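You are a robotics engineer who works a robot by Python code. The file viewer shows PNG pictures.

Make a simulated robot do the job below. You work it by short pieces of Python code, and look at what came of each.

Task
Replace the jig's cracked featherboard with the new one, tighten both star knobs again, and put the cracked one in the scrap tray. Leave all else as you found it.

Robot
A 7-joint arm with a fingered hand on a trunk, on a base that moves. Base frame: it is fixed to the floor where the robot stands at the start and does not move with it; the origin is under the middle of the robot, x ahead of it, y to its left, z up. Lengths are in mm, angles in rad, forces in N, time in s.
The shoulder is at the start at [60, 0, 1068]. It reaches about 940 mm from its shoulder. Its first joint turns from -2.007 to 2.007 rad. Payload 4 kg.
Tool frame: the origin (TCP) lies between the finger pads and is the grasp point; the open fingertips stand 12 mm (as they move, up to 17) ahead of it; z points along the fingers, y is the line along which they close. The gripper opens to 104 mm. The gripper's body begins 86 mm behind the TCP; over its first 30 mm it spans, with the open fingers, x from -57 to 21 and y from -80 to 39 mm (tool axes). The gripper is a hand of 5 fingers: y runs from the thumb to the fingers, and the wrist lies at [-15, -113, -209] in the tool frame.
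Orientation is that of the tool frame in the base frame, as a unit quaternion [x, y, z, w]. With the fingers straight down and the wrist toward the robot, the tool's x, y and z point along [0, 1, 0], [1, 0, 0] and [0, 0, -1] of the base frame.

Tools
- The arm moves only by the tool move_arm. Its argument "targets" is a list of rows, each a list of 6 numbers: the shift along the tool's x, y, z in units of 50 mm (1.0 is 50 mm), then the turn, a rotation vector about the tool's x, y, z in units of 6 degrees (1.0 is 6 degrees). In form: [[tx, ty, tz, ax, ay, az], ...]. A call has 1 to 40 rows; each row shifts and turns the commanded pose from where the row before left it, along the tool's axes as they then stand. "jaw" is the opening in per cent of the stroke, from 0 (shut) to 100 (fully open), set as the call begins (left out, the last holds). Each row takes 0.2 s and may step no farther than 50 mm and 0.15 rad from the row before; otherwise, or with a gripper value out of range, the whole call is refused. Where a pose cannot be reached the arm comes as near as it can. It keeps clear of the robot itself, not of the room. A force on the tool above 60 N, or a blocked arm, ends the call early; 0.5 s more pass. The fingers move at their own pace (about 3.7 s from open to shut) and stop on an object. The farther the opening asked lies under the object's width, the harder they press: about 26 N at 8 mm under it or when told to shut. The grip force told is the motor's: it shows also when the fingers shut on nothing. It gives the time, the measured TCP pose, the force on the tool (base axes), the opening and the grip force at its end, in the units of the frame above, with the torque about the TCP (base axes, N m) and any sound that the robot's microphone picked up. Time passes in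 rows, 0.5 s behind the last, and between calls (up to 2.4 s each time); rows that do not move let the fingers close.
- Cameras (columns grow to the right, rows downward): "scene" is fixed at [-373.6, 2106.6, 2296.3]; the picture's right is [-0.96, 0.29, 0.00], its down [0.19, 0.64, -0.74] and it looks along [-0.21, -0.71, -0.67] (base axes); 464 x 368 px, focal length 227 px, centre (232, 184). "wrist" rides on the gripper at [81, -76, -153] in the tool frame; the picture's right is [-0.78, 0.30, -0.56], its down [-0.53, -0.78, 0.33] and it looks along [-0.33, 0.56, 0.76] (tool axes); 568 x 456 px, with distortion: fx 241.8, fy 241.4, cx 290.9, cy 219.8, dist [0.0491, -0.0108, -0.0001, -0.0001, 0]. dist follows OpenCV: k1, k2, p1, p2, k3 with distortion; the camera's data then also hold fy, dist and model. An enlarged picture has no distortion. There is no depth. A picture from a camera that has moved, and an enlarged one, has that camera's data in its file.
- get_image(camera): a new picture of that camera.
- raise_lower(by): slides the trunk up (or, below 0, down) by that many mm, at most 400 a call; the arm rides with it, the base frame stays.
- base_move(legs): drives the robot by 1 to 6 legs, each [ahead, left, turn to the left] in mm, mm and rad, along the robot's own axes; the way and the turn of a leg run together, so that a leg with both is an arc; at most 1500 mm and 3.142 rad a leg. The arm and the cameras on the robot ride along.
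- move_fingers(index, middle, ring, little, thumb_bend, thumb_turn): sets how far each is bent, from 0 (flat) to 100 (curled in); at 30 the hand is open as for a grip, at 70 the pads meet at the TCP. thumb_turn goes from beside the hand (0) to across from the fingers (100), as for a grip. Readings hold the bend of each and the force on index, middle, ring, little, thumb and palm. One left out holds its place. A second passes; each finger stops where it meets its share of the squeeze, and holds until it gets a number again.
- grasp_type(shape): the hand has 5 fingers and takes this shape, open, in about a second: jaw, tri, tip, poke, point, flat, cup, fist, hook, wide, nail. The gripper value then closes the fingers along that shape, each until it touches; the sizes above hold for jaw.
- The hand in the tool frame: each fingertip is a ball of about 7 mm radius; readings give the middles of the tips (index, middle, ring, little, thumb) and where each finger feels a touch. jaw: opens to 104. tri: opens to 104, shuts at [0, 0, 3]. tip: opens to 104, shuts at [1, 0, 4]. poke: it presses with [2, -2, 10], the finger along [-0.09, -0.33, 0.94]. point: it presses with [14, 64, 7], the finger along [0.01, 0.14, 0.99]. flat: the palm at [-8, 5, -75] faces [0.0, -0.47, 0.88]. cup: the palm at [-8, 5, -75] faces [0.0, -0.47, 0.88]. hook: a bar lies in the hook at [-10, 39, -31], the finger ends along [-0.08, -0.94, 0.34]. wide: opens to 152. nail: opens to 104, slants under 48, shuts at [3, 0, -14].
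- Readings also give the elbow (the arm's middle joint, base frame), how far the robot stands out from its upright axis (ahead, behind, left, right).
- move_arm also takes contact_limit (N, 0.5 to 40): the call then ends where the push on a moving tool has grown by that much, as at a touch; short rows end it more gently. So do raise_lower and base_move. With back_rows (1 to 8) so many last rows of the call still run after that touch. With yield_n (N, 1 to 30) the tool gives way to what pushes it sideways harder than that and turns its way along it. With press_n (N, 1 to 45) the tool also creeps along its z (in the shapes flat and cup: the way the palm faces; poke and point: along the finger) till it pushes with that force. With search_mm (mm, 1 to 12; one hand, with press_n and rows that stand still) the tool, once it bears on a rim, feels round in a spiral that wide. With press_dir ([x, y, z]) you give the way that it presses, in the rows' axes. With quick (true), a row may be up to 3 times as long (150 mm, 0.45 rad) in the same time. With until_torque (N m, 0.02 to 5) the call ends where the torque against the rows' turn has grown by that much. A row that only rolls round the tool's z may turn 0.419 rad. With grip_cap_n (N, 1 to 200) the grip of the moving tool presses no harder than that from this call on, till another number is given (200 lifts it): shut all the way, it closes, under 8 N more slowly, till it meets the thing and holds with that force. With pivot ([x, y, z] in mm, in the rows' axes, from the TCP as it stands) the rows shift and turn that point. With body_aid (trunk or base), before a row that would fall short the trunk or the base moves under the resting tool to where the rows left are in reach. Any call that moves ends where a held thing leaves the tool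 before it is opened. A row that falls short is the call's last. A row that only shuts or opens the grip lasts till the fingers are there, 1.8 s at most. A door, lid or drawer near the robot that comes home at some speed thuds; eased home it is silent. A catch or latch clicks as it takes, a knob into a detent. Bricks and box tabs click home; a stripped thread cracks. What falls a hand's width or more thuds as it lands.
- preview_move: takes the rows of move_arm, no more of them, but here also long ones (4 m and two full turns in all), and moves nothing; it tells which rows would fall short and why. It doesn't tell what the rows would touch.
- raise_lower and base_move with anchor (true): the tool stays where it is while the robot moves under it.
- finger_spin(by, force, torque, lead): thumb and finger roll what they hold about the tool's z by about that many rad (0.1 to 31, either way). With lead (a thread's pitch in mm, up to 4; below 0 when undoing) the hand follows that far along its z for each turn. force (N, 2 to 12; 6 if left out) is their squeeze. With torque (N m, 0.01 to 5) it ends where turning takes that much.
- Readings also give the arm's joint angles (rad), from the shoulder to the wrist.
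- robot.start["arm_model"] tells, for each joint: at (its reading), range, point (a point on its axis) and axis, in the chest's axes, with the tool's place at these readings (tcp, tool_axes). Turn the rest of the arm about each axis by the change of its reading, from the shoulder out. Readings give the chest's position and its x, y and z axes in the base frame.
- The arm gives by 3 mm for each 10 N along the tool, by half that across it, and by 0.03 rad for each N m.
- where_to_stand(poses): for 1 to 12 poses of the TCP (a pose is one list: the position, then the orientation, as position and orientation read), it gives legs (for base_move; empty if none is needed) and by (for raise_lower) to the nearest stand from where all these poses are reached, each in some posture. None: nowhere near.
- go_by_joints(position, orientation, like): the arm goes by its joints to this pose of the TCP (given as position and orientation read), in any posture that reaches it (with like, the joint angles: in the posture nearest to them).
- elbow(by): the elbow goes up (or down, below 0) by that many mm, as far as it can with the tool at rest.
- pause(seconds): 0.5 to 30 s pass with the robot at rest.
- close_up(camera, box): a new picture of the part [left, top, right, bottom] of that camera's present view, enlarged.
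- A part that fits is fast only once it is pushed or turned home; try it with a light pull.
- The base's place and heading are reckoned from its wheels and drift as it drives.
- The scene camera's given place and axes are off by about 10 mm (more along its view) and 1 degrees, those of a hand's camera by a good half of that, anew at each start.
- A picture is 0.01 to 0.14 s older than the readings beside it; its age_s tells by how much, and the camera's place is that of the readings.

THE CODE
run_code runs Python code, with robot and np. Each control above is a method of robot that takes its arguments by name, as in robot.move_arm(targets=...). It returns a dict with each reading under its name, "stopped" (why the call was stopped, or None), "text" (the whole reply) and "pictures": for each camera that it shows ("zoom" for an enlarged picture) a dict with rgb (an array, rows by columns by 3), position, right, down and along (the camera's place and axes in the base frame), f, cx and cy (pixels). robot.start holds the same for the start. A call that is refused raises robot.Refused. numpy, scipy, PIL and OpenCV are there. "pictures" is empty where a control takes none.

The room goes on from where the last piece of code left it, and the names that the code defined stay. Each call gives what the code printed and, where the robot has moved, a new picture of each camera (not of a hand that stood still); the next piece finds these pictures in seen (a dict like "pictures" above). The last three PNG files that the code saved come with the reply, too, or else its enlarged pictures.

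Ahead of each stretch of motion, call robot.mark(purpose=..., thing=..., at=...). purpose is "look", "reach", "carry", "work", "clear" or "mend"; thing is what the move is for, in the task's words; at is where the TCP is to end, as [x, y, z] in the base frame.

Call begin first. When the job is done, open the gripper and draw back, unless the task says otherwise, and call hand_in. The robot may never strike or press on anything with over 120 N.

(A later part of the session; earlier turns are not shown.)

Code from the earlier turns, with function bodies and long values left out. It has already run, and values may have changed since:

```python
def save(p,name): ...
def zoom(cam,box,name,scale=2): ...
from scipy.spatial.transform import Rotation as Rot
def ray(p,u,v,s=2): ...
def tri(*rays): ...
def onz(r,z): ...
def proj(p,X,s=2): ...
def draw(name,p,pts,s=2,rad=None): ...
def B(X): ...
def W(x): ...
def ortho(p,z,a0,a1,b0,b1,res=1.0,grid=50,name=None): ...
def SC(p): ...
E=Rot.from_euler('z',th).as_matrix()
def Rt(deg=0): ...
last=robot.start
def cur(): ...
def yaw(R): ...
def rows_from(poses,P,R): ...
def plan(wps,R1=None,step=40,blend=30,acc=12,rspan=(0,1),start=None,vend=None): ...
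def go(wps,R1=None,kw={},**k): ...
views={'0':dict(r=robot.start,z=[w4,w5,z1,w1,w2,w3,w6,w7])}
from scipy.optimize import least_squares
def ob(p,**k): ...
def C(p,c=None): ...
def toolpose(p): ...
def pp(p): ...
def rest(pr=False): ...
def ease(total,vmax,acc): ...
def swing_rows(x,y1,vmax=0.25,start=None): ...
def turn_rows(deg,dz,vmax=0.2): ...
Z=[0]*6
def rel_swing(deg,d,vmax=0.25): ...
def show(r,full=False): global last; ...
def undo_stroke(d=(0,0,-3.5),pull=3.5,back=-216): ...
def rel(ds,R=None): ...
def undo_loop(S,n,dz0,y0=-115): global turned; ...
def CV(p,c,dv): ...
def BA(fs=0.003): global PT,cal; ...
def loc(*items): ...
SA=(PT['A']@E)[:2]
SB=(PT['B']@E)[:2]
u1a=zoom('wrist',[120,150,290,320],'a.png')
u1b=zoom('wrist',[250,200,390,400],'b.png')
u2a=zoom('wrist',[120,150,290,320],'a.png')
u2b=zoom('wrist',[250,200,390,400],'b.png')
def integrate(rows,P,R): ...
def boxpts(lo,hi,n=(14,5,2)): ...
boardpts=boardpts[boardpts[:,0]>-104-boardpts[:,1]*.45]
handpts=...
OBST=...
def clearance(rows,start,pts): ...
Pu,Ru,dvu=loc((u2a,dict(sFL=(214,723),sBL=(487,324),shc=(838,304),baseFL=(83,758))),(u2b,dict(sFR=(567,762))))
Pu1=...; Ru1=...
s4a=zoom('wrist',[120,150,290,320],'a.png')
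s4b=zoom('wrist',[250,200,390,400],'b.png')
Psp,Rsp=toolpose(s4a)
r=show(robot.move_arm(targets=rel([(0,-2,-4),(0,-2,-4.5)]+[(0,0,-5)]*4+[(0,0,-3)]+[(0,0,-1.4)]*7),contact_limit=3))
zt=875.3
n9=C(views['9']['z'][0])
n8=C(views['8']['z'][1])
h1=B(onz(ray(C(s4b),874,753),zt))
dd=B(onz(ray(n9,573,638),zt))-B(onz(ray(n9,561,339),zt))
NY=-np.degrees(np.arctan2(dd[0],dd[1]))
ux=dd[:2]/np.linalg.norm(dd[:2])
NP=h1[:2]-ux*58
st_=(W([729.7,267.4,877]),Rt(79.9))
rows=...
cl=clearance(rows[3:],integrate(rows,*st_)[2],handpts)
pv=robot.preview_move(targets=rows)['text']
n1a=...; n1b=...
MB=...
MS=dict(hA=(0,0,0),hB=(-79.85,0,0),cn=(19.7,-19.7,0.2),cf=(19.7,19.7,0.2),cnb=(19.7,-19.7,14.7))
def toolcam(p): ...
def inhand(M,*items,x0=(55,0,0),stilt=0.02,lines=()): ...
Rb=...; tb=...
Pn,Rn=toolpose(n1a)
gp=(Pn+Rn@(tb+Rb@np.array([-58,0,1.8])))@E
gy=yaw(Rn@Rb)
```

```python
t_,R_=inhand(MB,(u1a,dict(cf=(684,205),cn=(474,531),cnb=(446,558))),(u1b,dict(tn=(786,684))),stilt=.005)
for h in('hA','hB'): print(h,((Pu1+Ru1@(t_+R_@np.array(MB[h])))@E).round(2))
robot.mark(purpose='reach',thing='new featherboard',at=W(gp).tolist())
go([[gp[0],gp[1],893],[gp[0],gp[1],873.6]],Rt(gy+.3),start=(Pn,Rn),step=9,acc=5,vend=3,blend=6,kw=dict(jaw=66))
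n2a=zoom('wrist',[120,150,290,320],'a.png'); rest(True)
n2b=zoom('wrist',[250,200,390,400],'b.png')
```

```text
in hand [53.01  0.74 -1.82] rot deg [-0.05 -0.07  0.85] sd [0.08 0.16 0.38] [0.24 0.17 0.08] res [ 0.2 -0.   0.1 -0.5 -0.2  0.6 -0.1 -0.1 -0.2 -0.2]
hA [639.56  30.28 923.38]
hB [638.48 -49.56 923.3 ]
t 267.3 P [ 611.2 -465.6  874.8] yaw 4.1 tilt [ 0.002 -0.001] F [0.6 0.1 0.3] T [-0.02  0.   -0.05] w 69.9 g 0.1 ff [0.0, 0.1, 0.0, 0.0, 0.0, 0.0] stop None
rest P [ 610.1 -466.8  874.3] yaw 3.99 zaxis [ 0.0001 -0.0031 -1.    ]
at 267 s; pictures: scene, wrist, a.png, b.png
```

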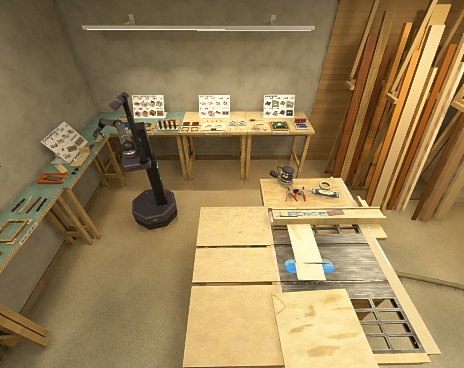

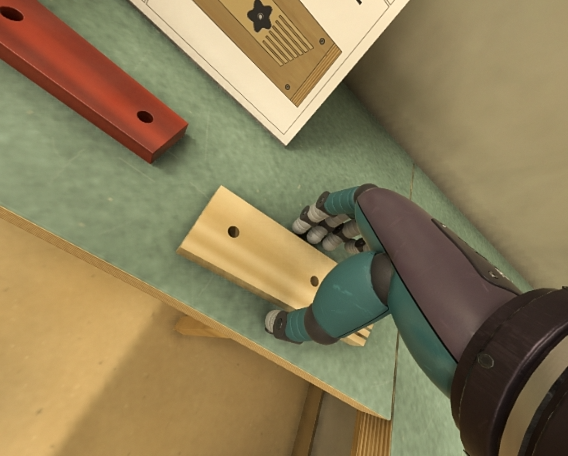

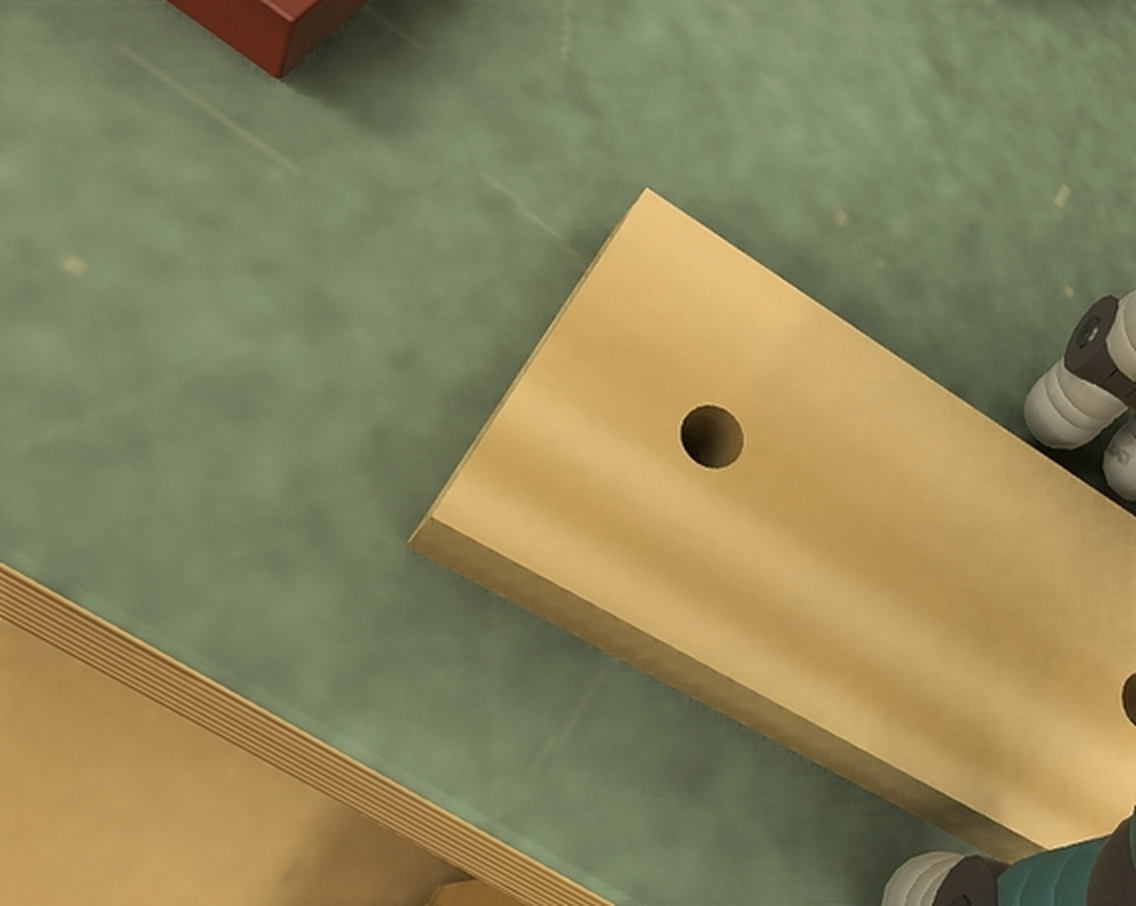

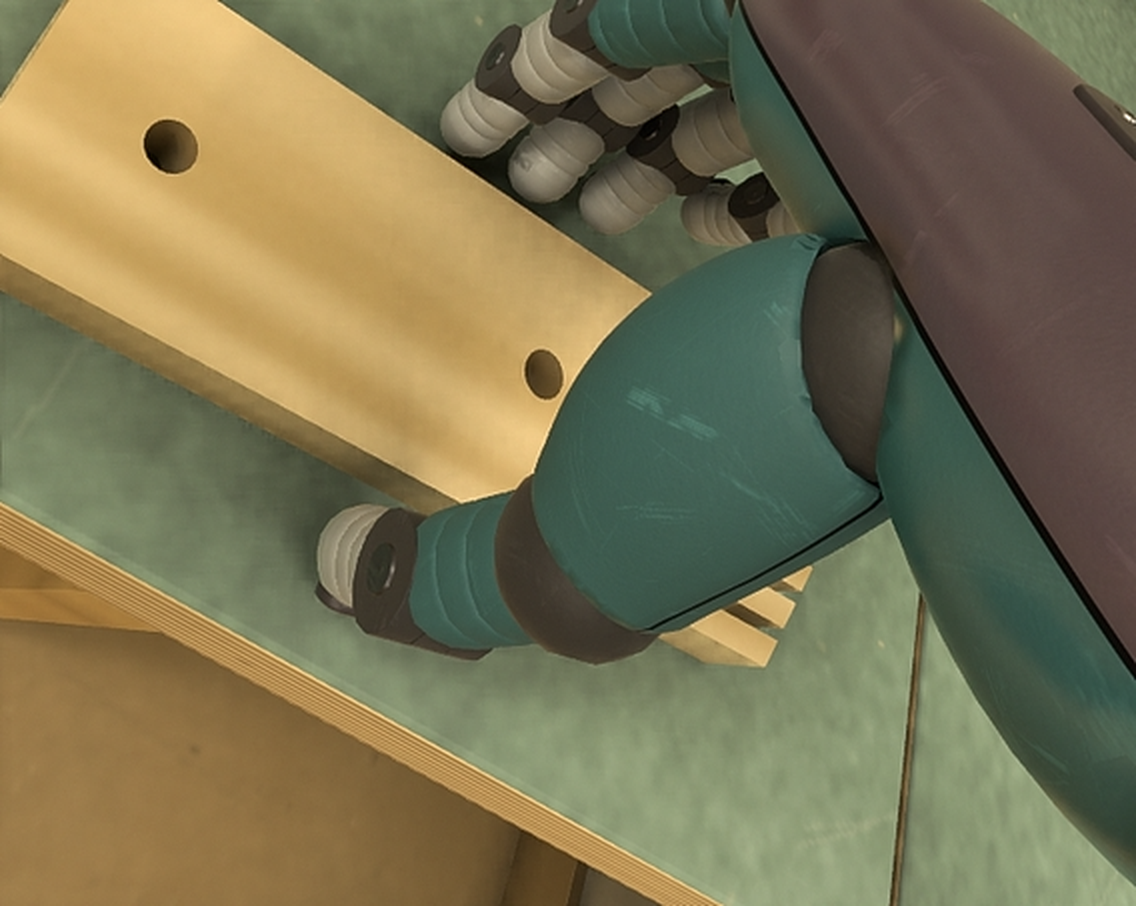

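```python
tb,Rb=inhand(MB,(n2a,dict(hA=(712,436),cf=(648,187),cn=(432,516),cnb=(407,543))),(n2b,dict(tn=(766,667),hB=(544,374),hA=(171,146))),stilt=.005)
dz=-(tb[2]+1.8); print(dz)
show(robot.move_arm(targets=rel([(0,0,dz)])+[Z]*3 if dz<-.8 else [Z],jaw=43,grip_cap_n=20)); print(last['fingertips'])
n3b=zoom('wrist',[250,200,390,400],'c.png')
HV=np.array([638.3,SA[1]-tb[0]])
robot.mark(purpose='carry',thing='new featherboard',at=W([*HV,892]).tolist())
if min(last['finger forces'][0],last['finger forces'][4])>3:
    Pr,Rr=rest(); st_=((Pr+cur()[0])/2,Rr); p0=B(st_[0])
    OBST.pop('new')
    rows=plan([[p0[0],p0[1],985],[*HV,988],[*HV,966]],Rt(0.3),start=st_,step=32,acc=8,blend=[75,22],rspan=(.1,.8),vend=6)
    cl=clearance(rows,st_,np.vstack([boardpts+[3,0,0],handpts])); print(cl,len(rows))
    if cl['fence']>15 and cl['spacer']>15: show(robot.move_arm(targets=rows))
n4a=zoom('wrist',[120,150,290,320],'a.png'); rest(True)
n4b=zoom('wrist',[250,200,390,400],'b.png')
```

```text
in hand [58.21  0.6  -0.85] rot deg [-0.2  -0.12  0.28] sd [0.07 0.14 0.31] [0.24 0.15 0.07] res [ 0.6 -0.2 -0.5  0.4 -0.  -1.  -0.4  1.1 -0.4  0.1  0.3 -0.1  0.5 -0.4 -0.7 -0.4]
-0.9520521307635637
t 269.1 P [ 610.5 -466.8  874.1] yaw 4.1 tilt [ 0.002 -0.001] F [0.  0.1 0.2] T [-0.   -0.06 -0.05] w 48.4 g 11.8 ff [6.1, 4.5, 1.3, 0.1, 12.0, 0.0] stop None
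      touch [[5.8, 27.2, 4.4], [-11.1, 26.2, 4.0], [-28.2, 25.9, -0.4], None, [0.1, -29.3, 3.4]]
[[5.7, 32.4, 4.1], [-10.9, 30.7, 3.4], [-27.9, 31.1, 0.9], [-43.0, 25.6, -12.0], [1.1, -33.8, 2.8]]
{'jig': 74, 'studA': 7, 'studB': 7, 'fence': 21, 'tray': 164, 'kA': 134, 'kB': 88, 'spacer': 44, 'sheet': 63, 'wall': 243} 22
t 274.8 P [637.4 -27.8 966.7] yaw 0.2 tilt [ 0.002 -0.001] F [ 0.5 -0.1 -2. ] T [0.03 0.01 0.01] w 48.4 g 11.4 ff [6.0, 3.8, 1.3, 0.0, 10.9, 0.1] stop None
      touch [[5.7, 27.3, 3.3], [-11.9, 26.3, 4.0], [-27.7, 26.3, -0.1], None, [-0.7, -30.4, 2.7]]
rest P [637.  -27.7 966.3] yaw 0.07 zaxis [ 0.0019  0.0004 -1.    ]
at 275 s; pictures: scene, wrist, c.png, a.png, b.png
```

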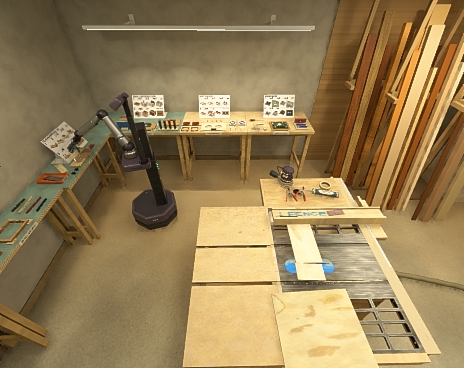

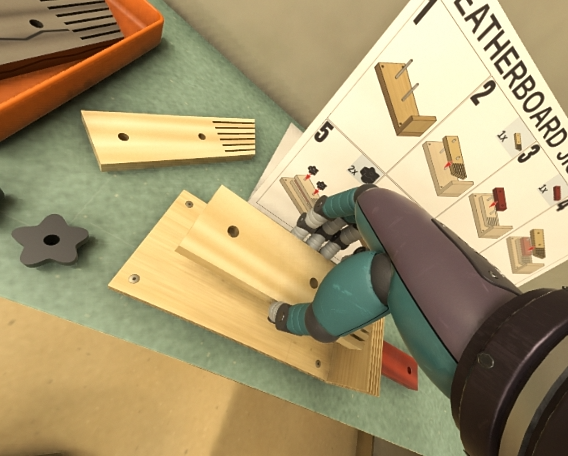

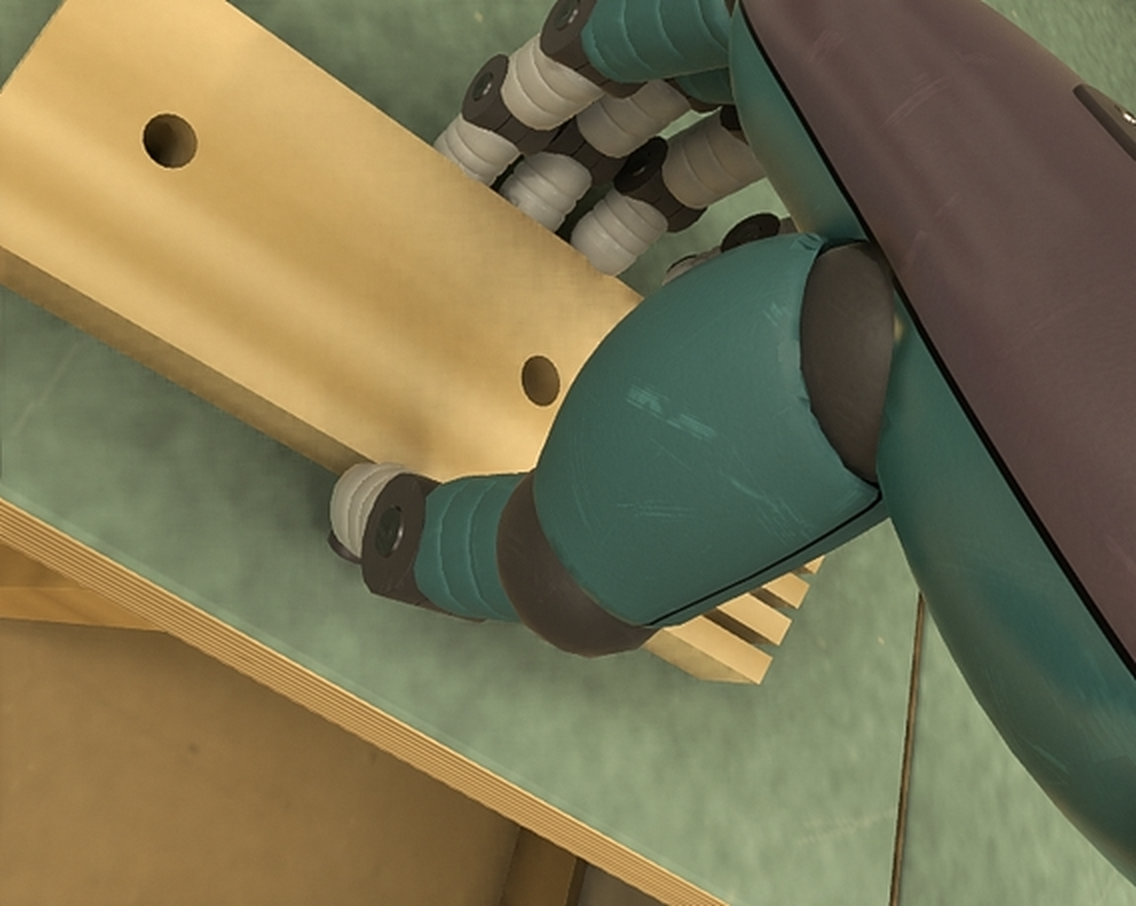

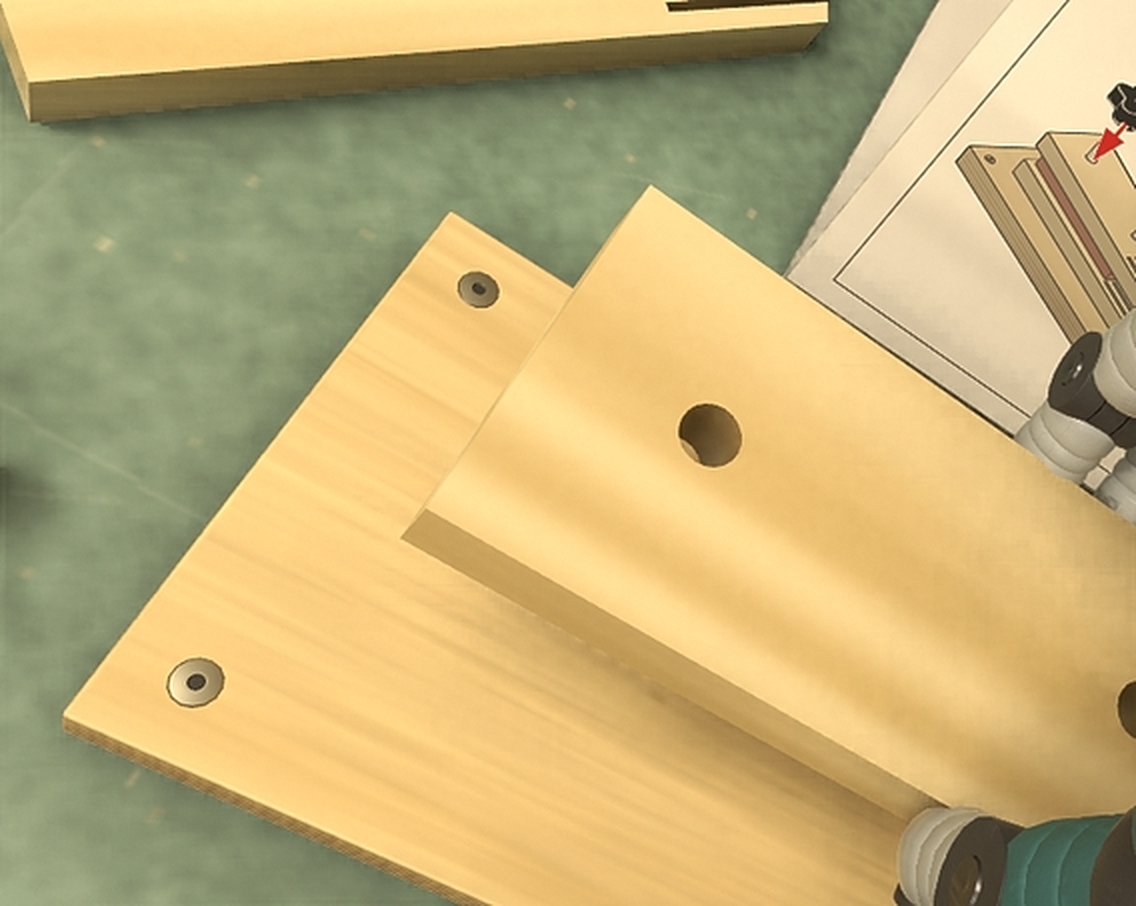

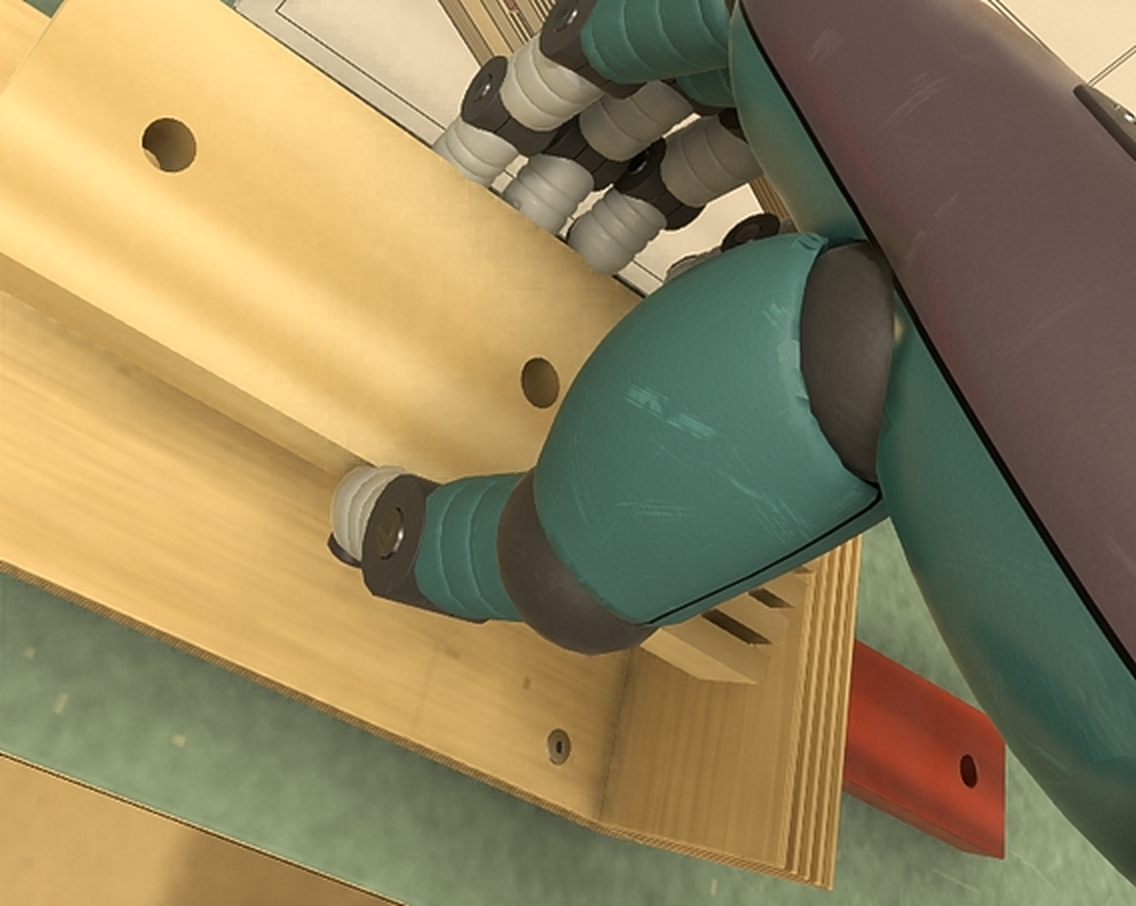

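```python
from scipy.ndimage import map_coordinates, gaussian_filter
def circ(p,q,X,rad,ax=(np.array([1.,0,0]),np.array([0,1.,0])),uv0=None,win=5):
    """centre (2x px) of a dark disc near the projection of circle (X,rad); q is the camera used to project"""
    img=gaussian_filter(np.asarray(p['rgb']).astype(float)[...,0],.6)
    c0=proj(q,X); ang=np.linspace(0,2*np.pi,48,endpoint=False)
    off=np.array([proj(q,X+rad*(np.cos(t)*ax[0]+np.sin(t)*ax[1])) for t in ang])-c0
    c=c0.copy() if uv0 is None else np.array(uv0,float); k=1.
    for w in (win*2.4,win,win*.6):
        L=np.linalg.norm(off,axis=1); u=off/L[:,None]; ts=np.linspace(-w,w,61)
        pts=c+u[:,None,:]*(k*L[:,None]+ts)[:,:,None]; pp_=(pts+.5)/2-.5
        v=map_coordinates(img,[pp_[...,1],pp_[...,0]],order=1,mode='nearest'); g=np.gradient(gaussian_filter(v,(0,2)),axis=1)
        e=ts[g.argmax(1)]
        s=least_squares(lambda x:u@x[:2]+x[2]*L-e,[0,0,0],loss='cauchy',f_scale=.7); c=c+s.x[:2]; k+=s.x[2]
    return c,k*rad,np.median(np.abs(s.fun))
def autoloc(pa,pb,extra={}):
    dv=np.zeros(6); ka={};kb={}
    for p,k,ns in ((pa,ka,('sFL','sBL')),(pb,kb,('sFR',))):
        for n in ns:
            c,r,e=circ(p,C(p),PT[n],4.6); k[n]=c; print(n,c.round(1),round(r,2),round(e,2),end='; ')
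    ka.update(extra); print()
    return loc((pa,ka),(pb,kb))
def holes(pa,pb,tb,Rb,rad=4.4,uvA=None,uvB=None):
    cA=circ(pa,toolcam(pa),tb,rad,uv0=uvA); cB=circ(pb,toolcam(pb),tb+Rb@np.array(MB['hB']),rad,uv0=uvB)
    print('holes',cA,cB); return cA[0],cB[0]
def report(P,R,tb,Rb):
    H=np.array([(P+R@(tb+Rb@(np.array(MB[h])+[0,0,14.85])))@E for h in('hA','hB')])
    e=H-np.array([[*SA,945.2],[*SB,945.2]]); print('hole-stud',e.round(2).tolist(),'part tilt',((R@Rb)[:,2]@E)[:2].round(4),'part yaw %.2f'%yaw(R@Rb)); return e
Pl,Rl,dv=autoloc(n4a,n4b,dict(shc=(833,279),baseFL=(63,714)))
cA,cB=holes(n4a,n4b,tb,Rb,uvA=(710,435),uvB=(540,383))
tb,Rb=inhand(MB,(n4a,dict(hA=cA,cf=(651,184),cn=(426,508),cnb=(401,537))),(n4b,dict(tn=(758,684),hB=cB)),stilt=.01)
e=report(Pl,Rl,tb,Rb)
```

```text
sFL [195.4 682.2] 3.96 0.27; sBL [478.2 289.3] 3.91 0.19; sFR [558.2 746.4] 3.9 0.32; 
loc P [636.47 -28.21 966.06] yaw 0.06 tilt [ 0.0013 -0.0003] res [-0.8 -0.4 -0.3 -0.3  0.4 -0.1 -0.2 -0.4 -0.4  0.1  0.4  0.6  0.2  0.2  0.2 -0. ]
holes (array([710.32469956, 434.69671749]), np.float64(4.528957980804547), np.float64(0.21916670343779968)) (array([540.16662154, 382.28331099]), np.float64(4.502407784243963), np.float64(0.16747451317647682))
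in hand [58.65  0.26 -1.48] rot deg [-0.38  0.22  1.46] sd [0.07 0.16 0.36] [0.35 0.2  0.08] res [ 0.1 -0.1 -0.   0.4  0.1 -0.2 -0.4 -0.1  0.1 -0.2  0.1  0.3 -0.7  0.4]
hole-stud [[-2.07, 0.13, 7.48], [-3.56, 0.15, 7.19]] part tilt [0.008  0.0035] part yaw -1.41
at 275 s; pictures: none, as the robot has not moved
```

```python
def align_rows(P,R,tb,Rb,gap,n=3,tiltgain=.6):
    Rp=R@Rb; y=yaw(Rp); tilt=Rot.from_matrix(Rt(y)@Rp.T).as_rotvec()
    R1=Rot.from_euler('z',-.335-y,degrees=True).as_matrix()@Rot.from_rotvec(tilt*tiltgain).as_matrix()@R
    mid=tb+Rb@np.array([-39.92,0,14.85]); P1=W([*(SA+SB)/2,945.2+gap])-R1@mid
    rv=Rot.from_matrix(R.T@R1).as_rotvec(); print('move',((P1-P)@E).round(2),np.degrees(rv).round(2))
    return rows_from([(P+(P1-P)*k/n,R@Rot.from_rotvec(rv*k/n).as_matrix()) for k in range(1,n+1)],P,R)
show(robot.move_arm(targets=align_rows(Pl,Rl,tb,Rb,3.2)))
n5a=zoom('wrist',[120,150,290,320],'a.png'); n5b=zoom('wrist',[250,200,390,400],'b.png')
Pl,Rl,dv=autoloc(n5a,n5b); holes(n5a,n5b,tb,Rb); e=report(Pl,Rl,tb,Rb)
```

```text
move [ 3.23 -0.1  -4.1 ] [ 0.27 -0.12 -1.07]
t 275.7 P [642.3 -28.6 961.9] yaw 1.0 tilt [-0.003 -0.   ] F [ 0.2 -0.5 -1.7] T [0.03 0.04 0.  ] w 48.4 g 11.5 ff [5.8, 3.9, 1.5, 0.0, 10.9, 0.0] stop None
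      touch [[6.2, 27.3, 4.0], [-12.6, 26.0, 4.4], [-27.0, 25.3, 0.7], None, [0.5, -29.6, 2.9]]
sFL [182.3 691.3] 3.95 0.29; sBL [479.2 292.8] 3.91 0.22; sFR [561.3 773.5] 3.92 0.24; 
loc P [640.85 -28.17 961.92] yaw 0.93 tilt [-0.0021 -0.0007] res [-0.5  0.8 -0.1  0.1  0.1 -0.1 -0.1 -0.1 -0.1  0.1 -0.   0.2]
holes (array([710.47229003, 434.81502971]), np.float64(4.499146540211152), np.float64(0.18181932882591037)) (array([540.20195357, 382.36222992]), np.float64(4.4573156091769865), np.float64(0.0824588117620122))
hole-stud [[1.38, 0.16, 3.31], [1.1, 0.16, 3.06]] part tilt [0.0046 0.0032] part yaw -0.53
at 276 s; pictures: scene, wrist, a.png, b.png
```

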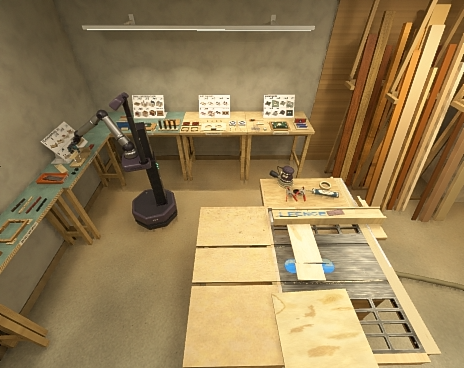

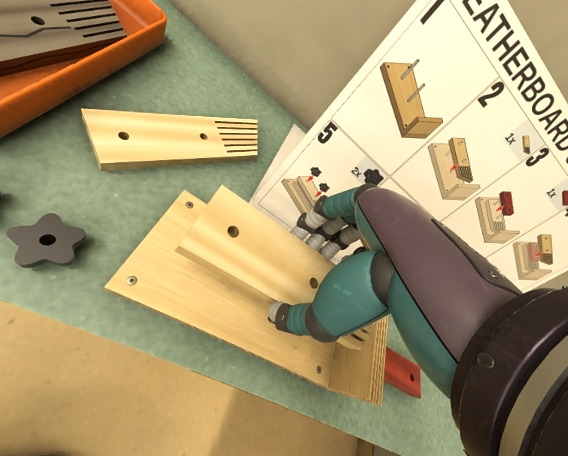

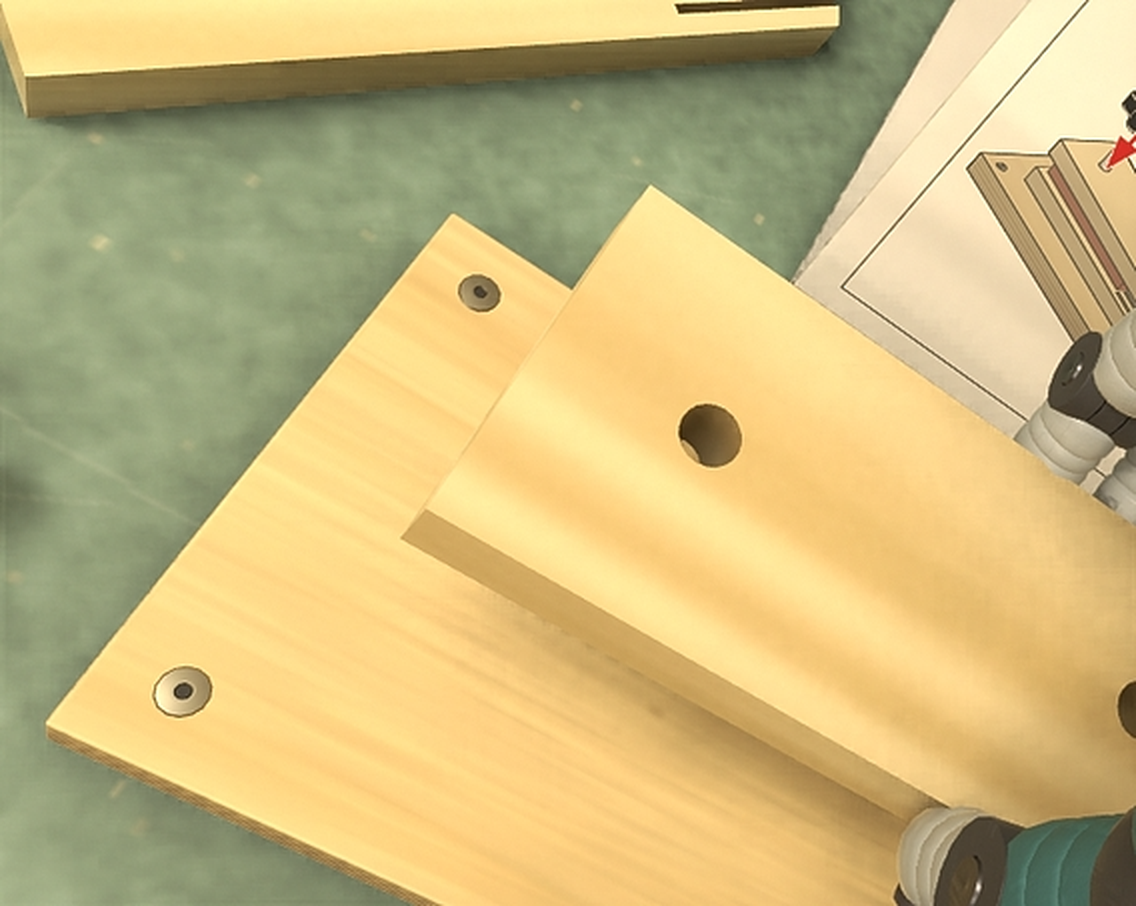

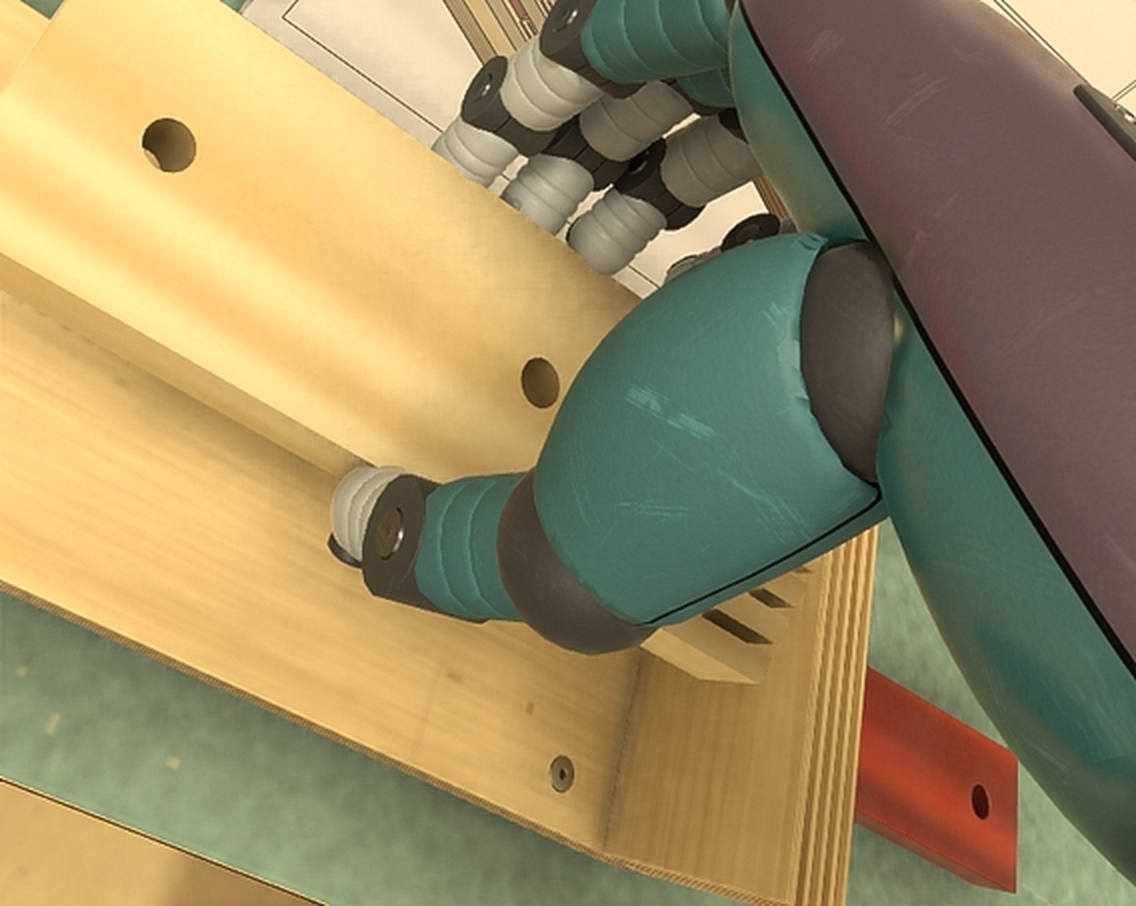

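```python
r=show(robot.move_arm(targets=rel([(-1,-.1,-1),(0,0,-1),(0,0,-1.5),(0,0,-1.5),(0,0,-2),(0,0,-2.5),(0,0,-3)]),contact_limit=5))
n6a=zoom('wrist',[120,150,290,320],'a.png'); n6b=zoom('wrist',[250,200,390,400],'b.png')
Pl,Rl,dv=autoloc(n6a,n6b); holes(n6a,n6b,tb,Rb); e=report(Pl,Rl,tb,Rb)
```

```text
t 277.6 P [641.6 -29.1 949.4] yaw 1.0 tilt [-0.003 -0.   ] F [-0.3 -0.4 -1.5] T [ 0.05 -0.04  0.01] w 48.2 g 11.6 ff [5.6, 4.6, 1.2, 0.0, 11.6, 0.0] stop None
      touch [[5.7, 26.4, 3.5], [-11.5, 26.2, 3.5], [-26.7, 26.0, 0.1], None, [-0.2, -29.9, 2.8]]
sFL [192.7 679.8] 3.96 0.21; sBL [498.6 268.3] 3.92 0.24; sFR [598.2 780.1] 3.92 0.36; 
loc P [640.79 -27.7  949.22] yaw 0.91 tilt [-0.0037  0.0001] res [ 0.  -0.5  0.2  0.  -0.1 -0.4  0.  -0.   0.2 -0.1 -0.1  0.2]
holes (array([709.22618005, 439.84572855]), np.float64(4.498340820265175), np.float64(0.22239146040388763)) (array([541.27452888, 382.71630103]), np.float64(4.476030976437415), np.float64(0.2254301029513466))
hole-stud [[1.31, 0.64, -9.34], [1.0, 0.65, -9.65]] part tilt [0.0029 0.0039] part yaw -0.56
at 278 s; pictures: scene, wrist, a.png, b.png
```

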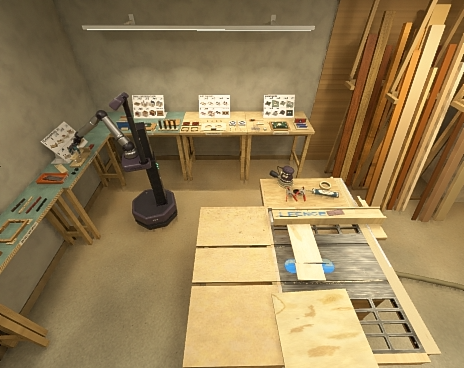

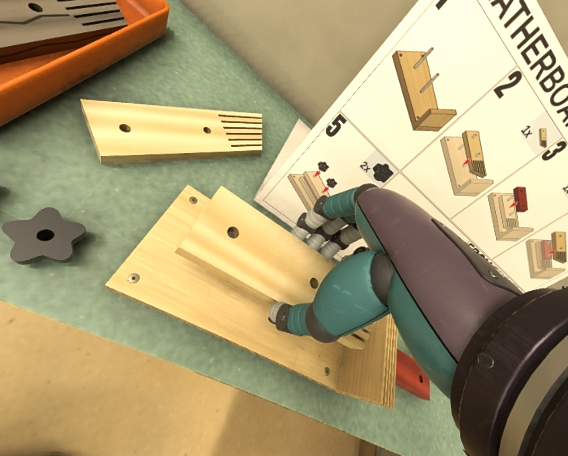

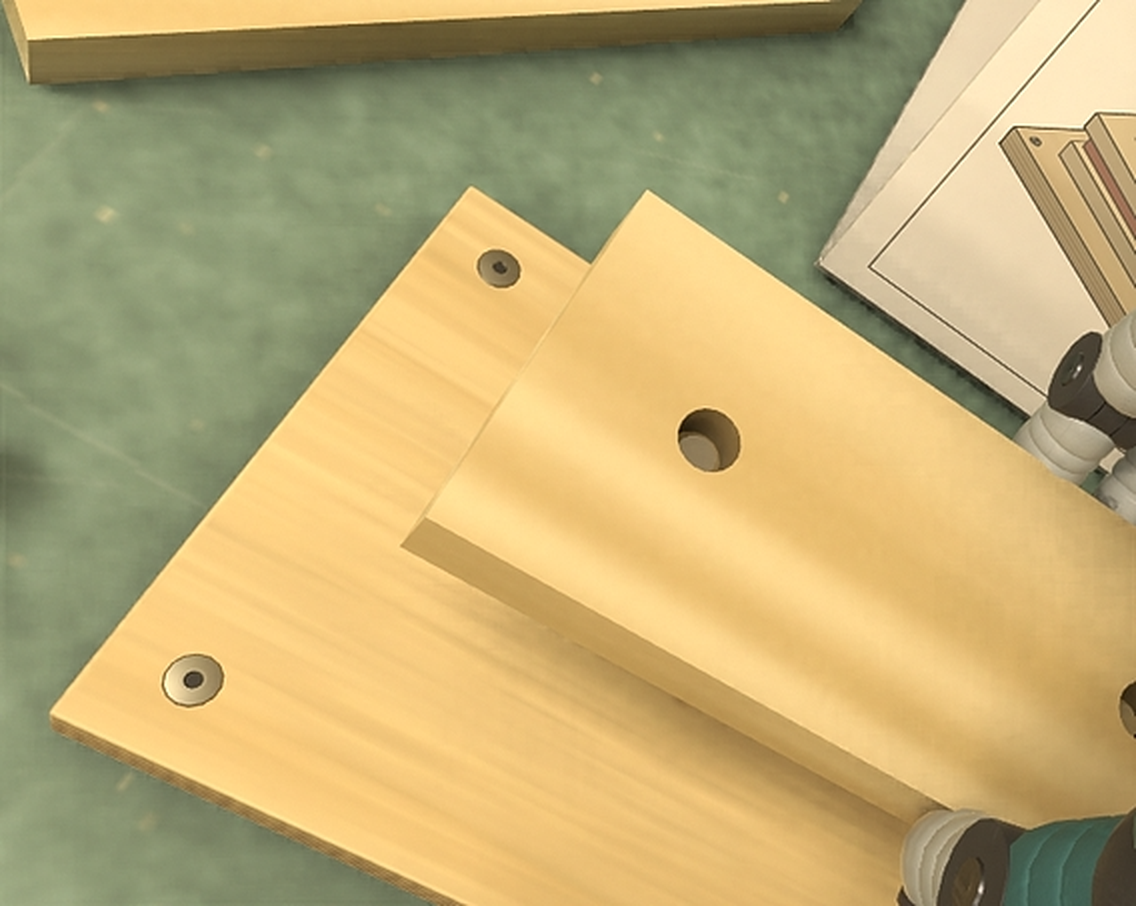

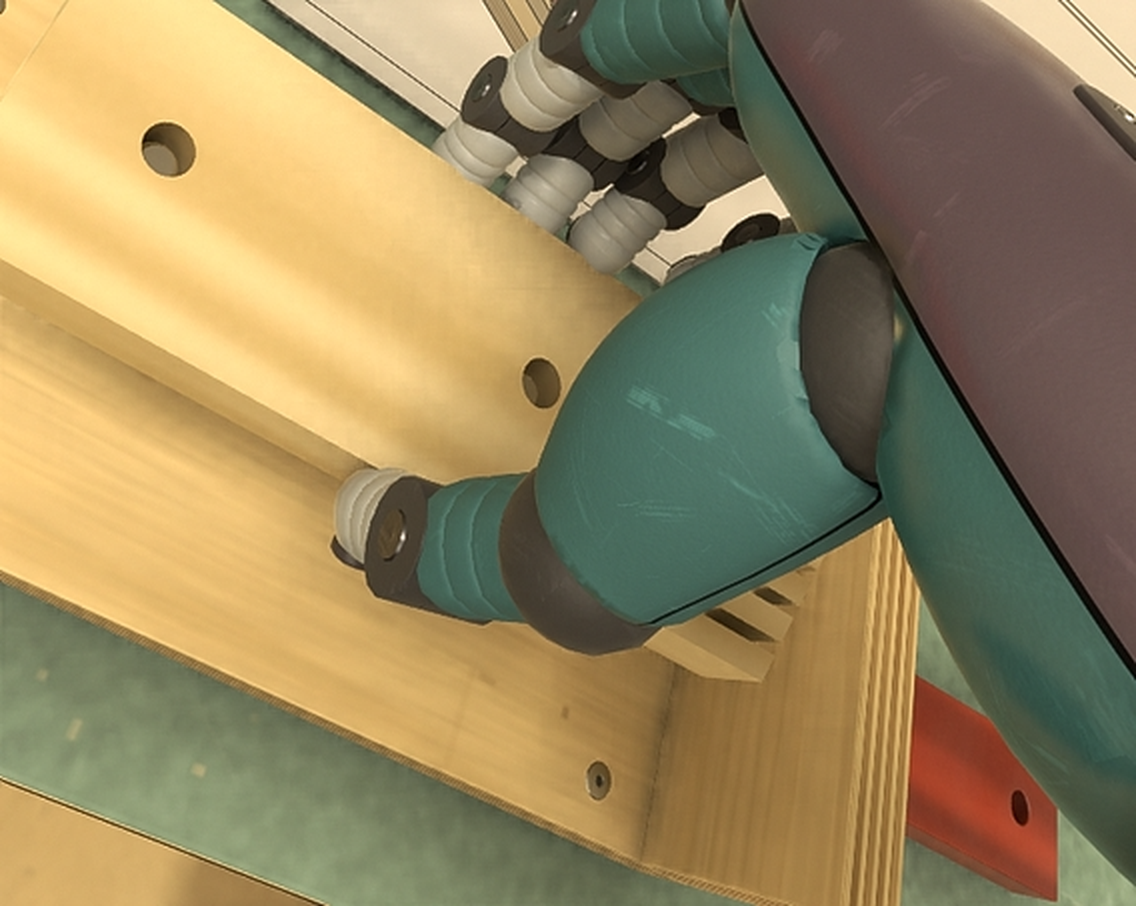

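```python
r=show(robot.move_arm(targets=rel([(-.2,-.1,-5)]*4+[(0,0,-5)]*6+[(0,0,-3.5)]+[(0,0,-1.5)]*6),contact_limit=6))
n7a=zoom('wrist',[120,150,290,320],'a.png'); n7b=zoom('wrist',[250,200,390,400],'b.png')
Pl,Rl,dv=autoloc(n7a,n7b); e=report(Pl,Rl,tb,Rb); print('base top at',878.7-945.2)
```

```text
t 281.6 P [641.  -28.3 892. ] yaw 1.0 tilt [-0.003 -0.   ] F [-0.6 -0.9  0.9] T [ 0.01 -0.01 -0.02] w 48.4 g 11.9 ff [5.9, 4.8, 1.4, 0.0, 11.8, 0.1] stop stopped in row 17: the force on the tool changed by as much as was asked; the commanded pose now lies on the row's line, as far along as the tool got
      touch [[7.2, 26.4, 4.4], [-9.9, 26.0, 4.1], [-26.5, 26.3, -0.5], None, [-0.1, -29.6, 2.4]]
      stopped in row 17 the force on the tool changed by as much as was asked; the commanded pose now lies on the row's line, as far along as the tool got
sFL [232.7 594.3] 3.94 0.28; sBL [594.8 114.3] 3.91 0.25; sFR [793.7 812.1] 3.88 0.38; 
loc P [639.58 -28.31 891.71] yaw 0.85 tilt [-0.0003 -0.0009] res [ 0.9  0.6 -0.2  0.2 -0.1 -0.2  0.  -0.1 -0.  -0.1 -0.2 -0. ]
hole-stud [[0.21, 0.02, -66.91], [-0.18, 0.02, -67.15]] part tilt [0.0063 0.0029] part yaw -0.61
base top at -66.5
at 282 s; pictures: scene, wrist, a.png, b.png
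```

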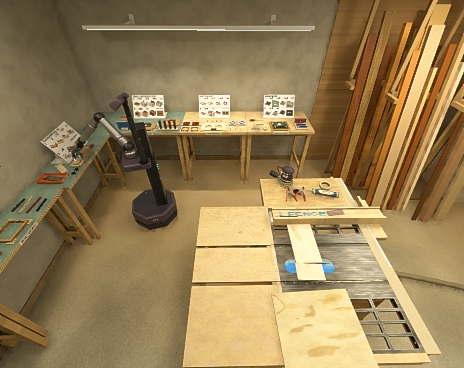

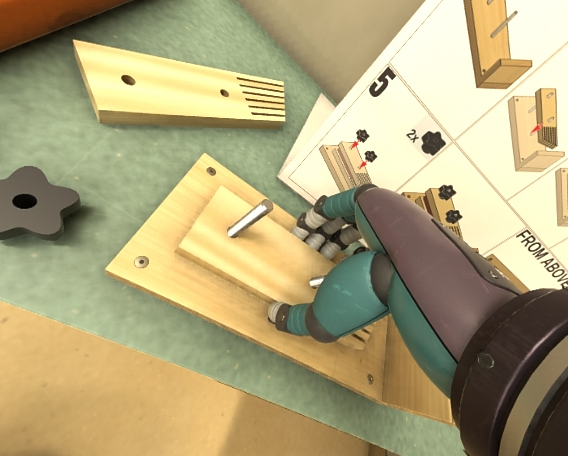

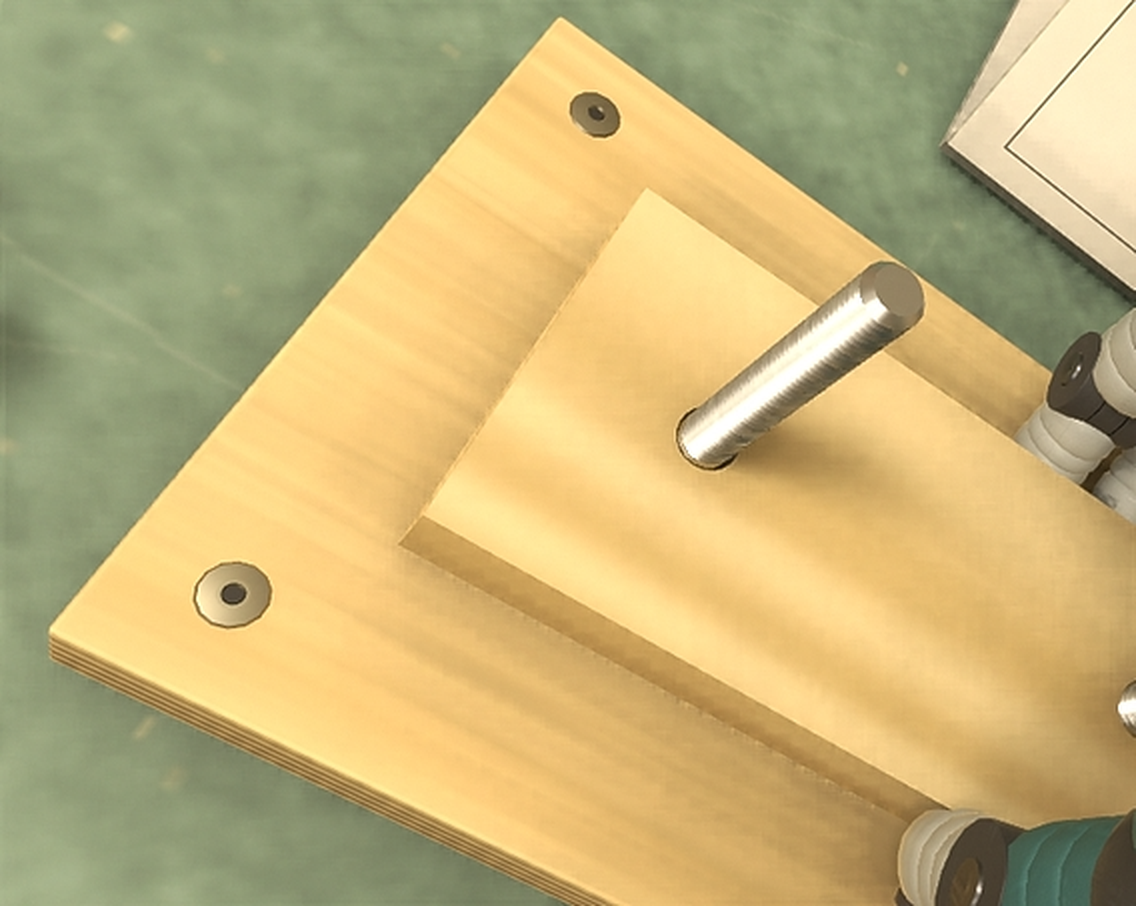

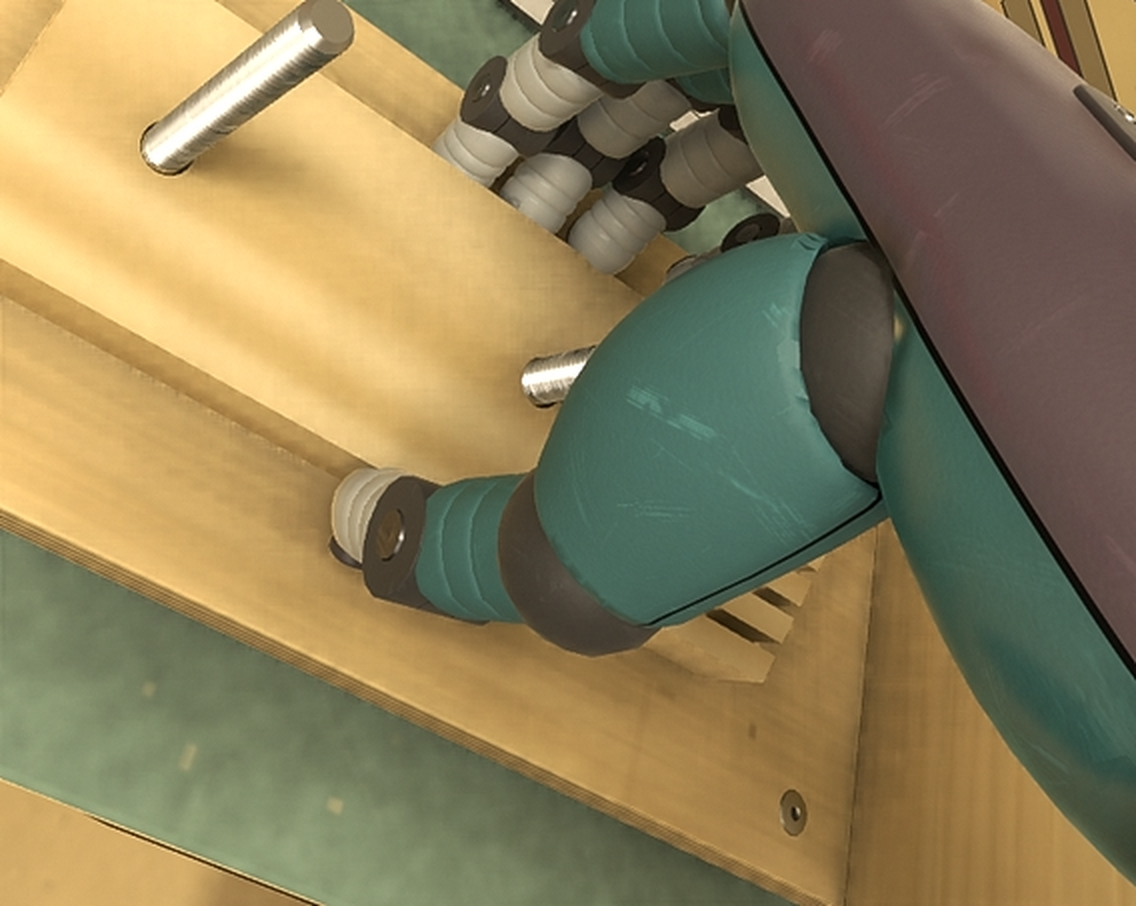

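```python
robot.mark(purpose='clear',thing='new featherboard',at=W([639,-28,960]).tolist())
show(robot.move_arm(targets=[Z],jaw=64))
ts_,Rs_=inhand(MS,(s4a,dict(hA=(738.5,447),cf=(677,262),cn=(536,492),cnb=(505,522))),stilt=.003,lines=[(s4b,((19.7,19.9,0),(-99,19.9,0)),[(400,159),(560,271)])])
P0=W([640.4,-291,873]); gp=(P0+Rsp@(ts_+Rs_@np.array([-57,0,1.8])))@E; gy=yaw(Rsp@Rs_); print(gp,gy)
robot.mark(purpose='reach',thing='red spacer',at=W(gp).tolist())
p0=B(Pl)
rows=plan([[p0[0],p0[1],992],[gp[0],gp[1],992],[gp[0],gp[1],893]],Rt(gy+1),start=(Pl,Rl),step=36,acc=10,blend=[45,48],vend=8,rspan=(.2,.8))
cl=clearance(rows,(Pl,Rl),handpts); print(cl)
if cl['fence']>15 and cl['studB']>10: show(robot.move_arm(targets=rows))
s6a=zoom('wrist',[120,150,290,320],'a.png'); rest(True)
s6b=zoom('wrist',[250,200,390,400],'b.png')
```

```text
t 282.6 P [639.  -27.9 891.3] yaw 1.0 tilt [-0.002  0.001] F [ 0.4 -0.4  0.8] T [ 0.01  0.   -0.02] w 69.2 g 0.0 ff [0.0, 0.1, 0.0, 0.0, 0.1, 0.0] stop None
in hand [54.72  0.42 -2.54] rot deg [ 0.02 -0.04  0.26] sd [0.09 0.28 0.56] [0.16 0.16 0.15] res [ 0.  -0.5  0.6 -1.3  0.1  0.7  0.1 -0.2 -3.5  1.8  0.1 -0.2]
[ 640.54609448 -293.28570834  873.77395918] -0.4430158802915291
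{'jig': 8, 'studA': 37, 'studB': 22, 'fence': 40, 'tray': 199, 'kA': 182, 'kB': 125, 'spacer': 9, 'sheet': 34, 'wall': 241}
t 286.4 P [ 643.4 -292.7  894.1] yaw 1.0 tilt [-0.002  0.001] F [ 0.4 -0.3  0.2] T [ 0.01  0.   -0.03] w 69.1 g 0.0 ff [0.0, 0.0, 0.1, 0.1, 0.0, 0.0] stop None
rest P [ 643.7 -292.2  892.7] yaw 0.91 zaxis [ 0.0002  0.0004 -1.    ]
at 286 s; pictures: scene, wrist, a.png, b.png
```

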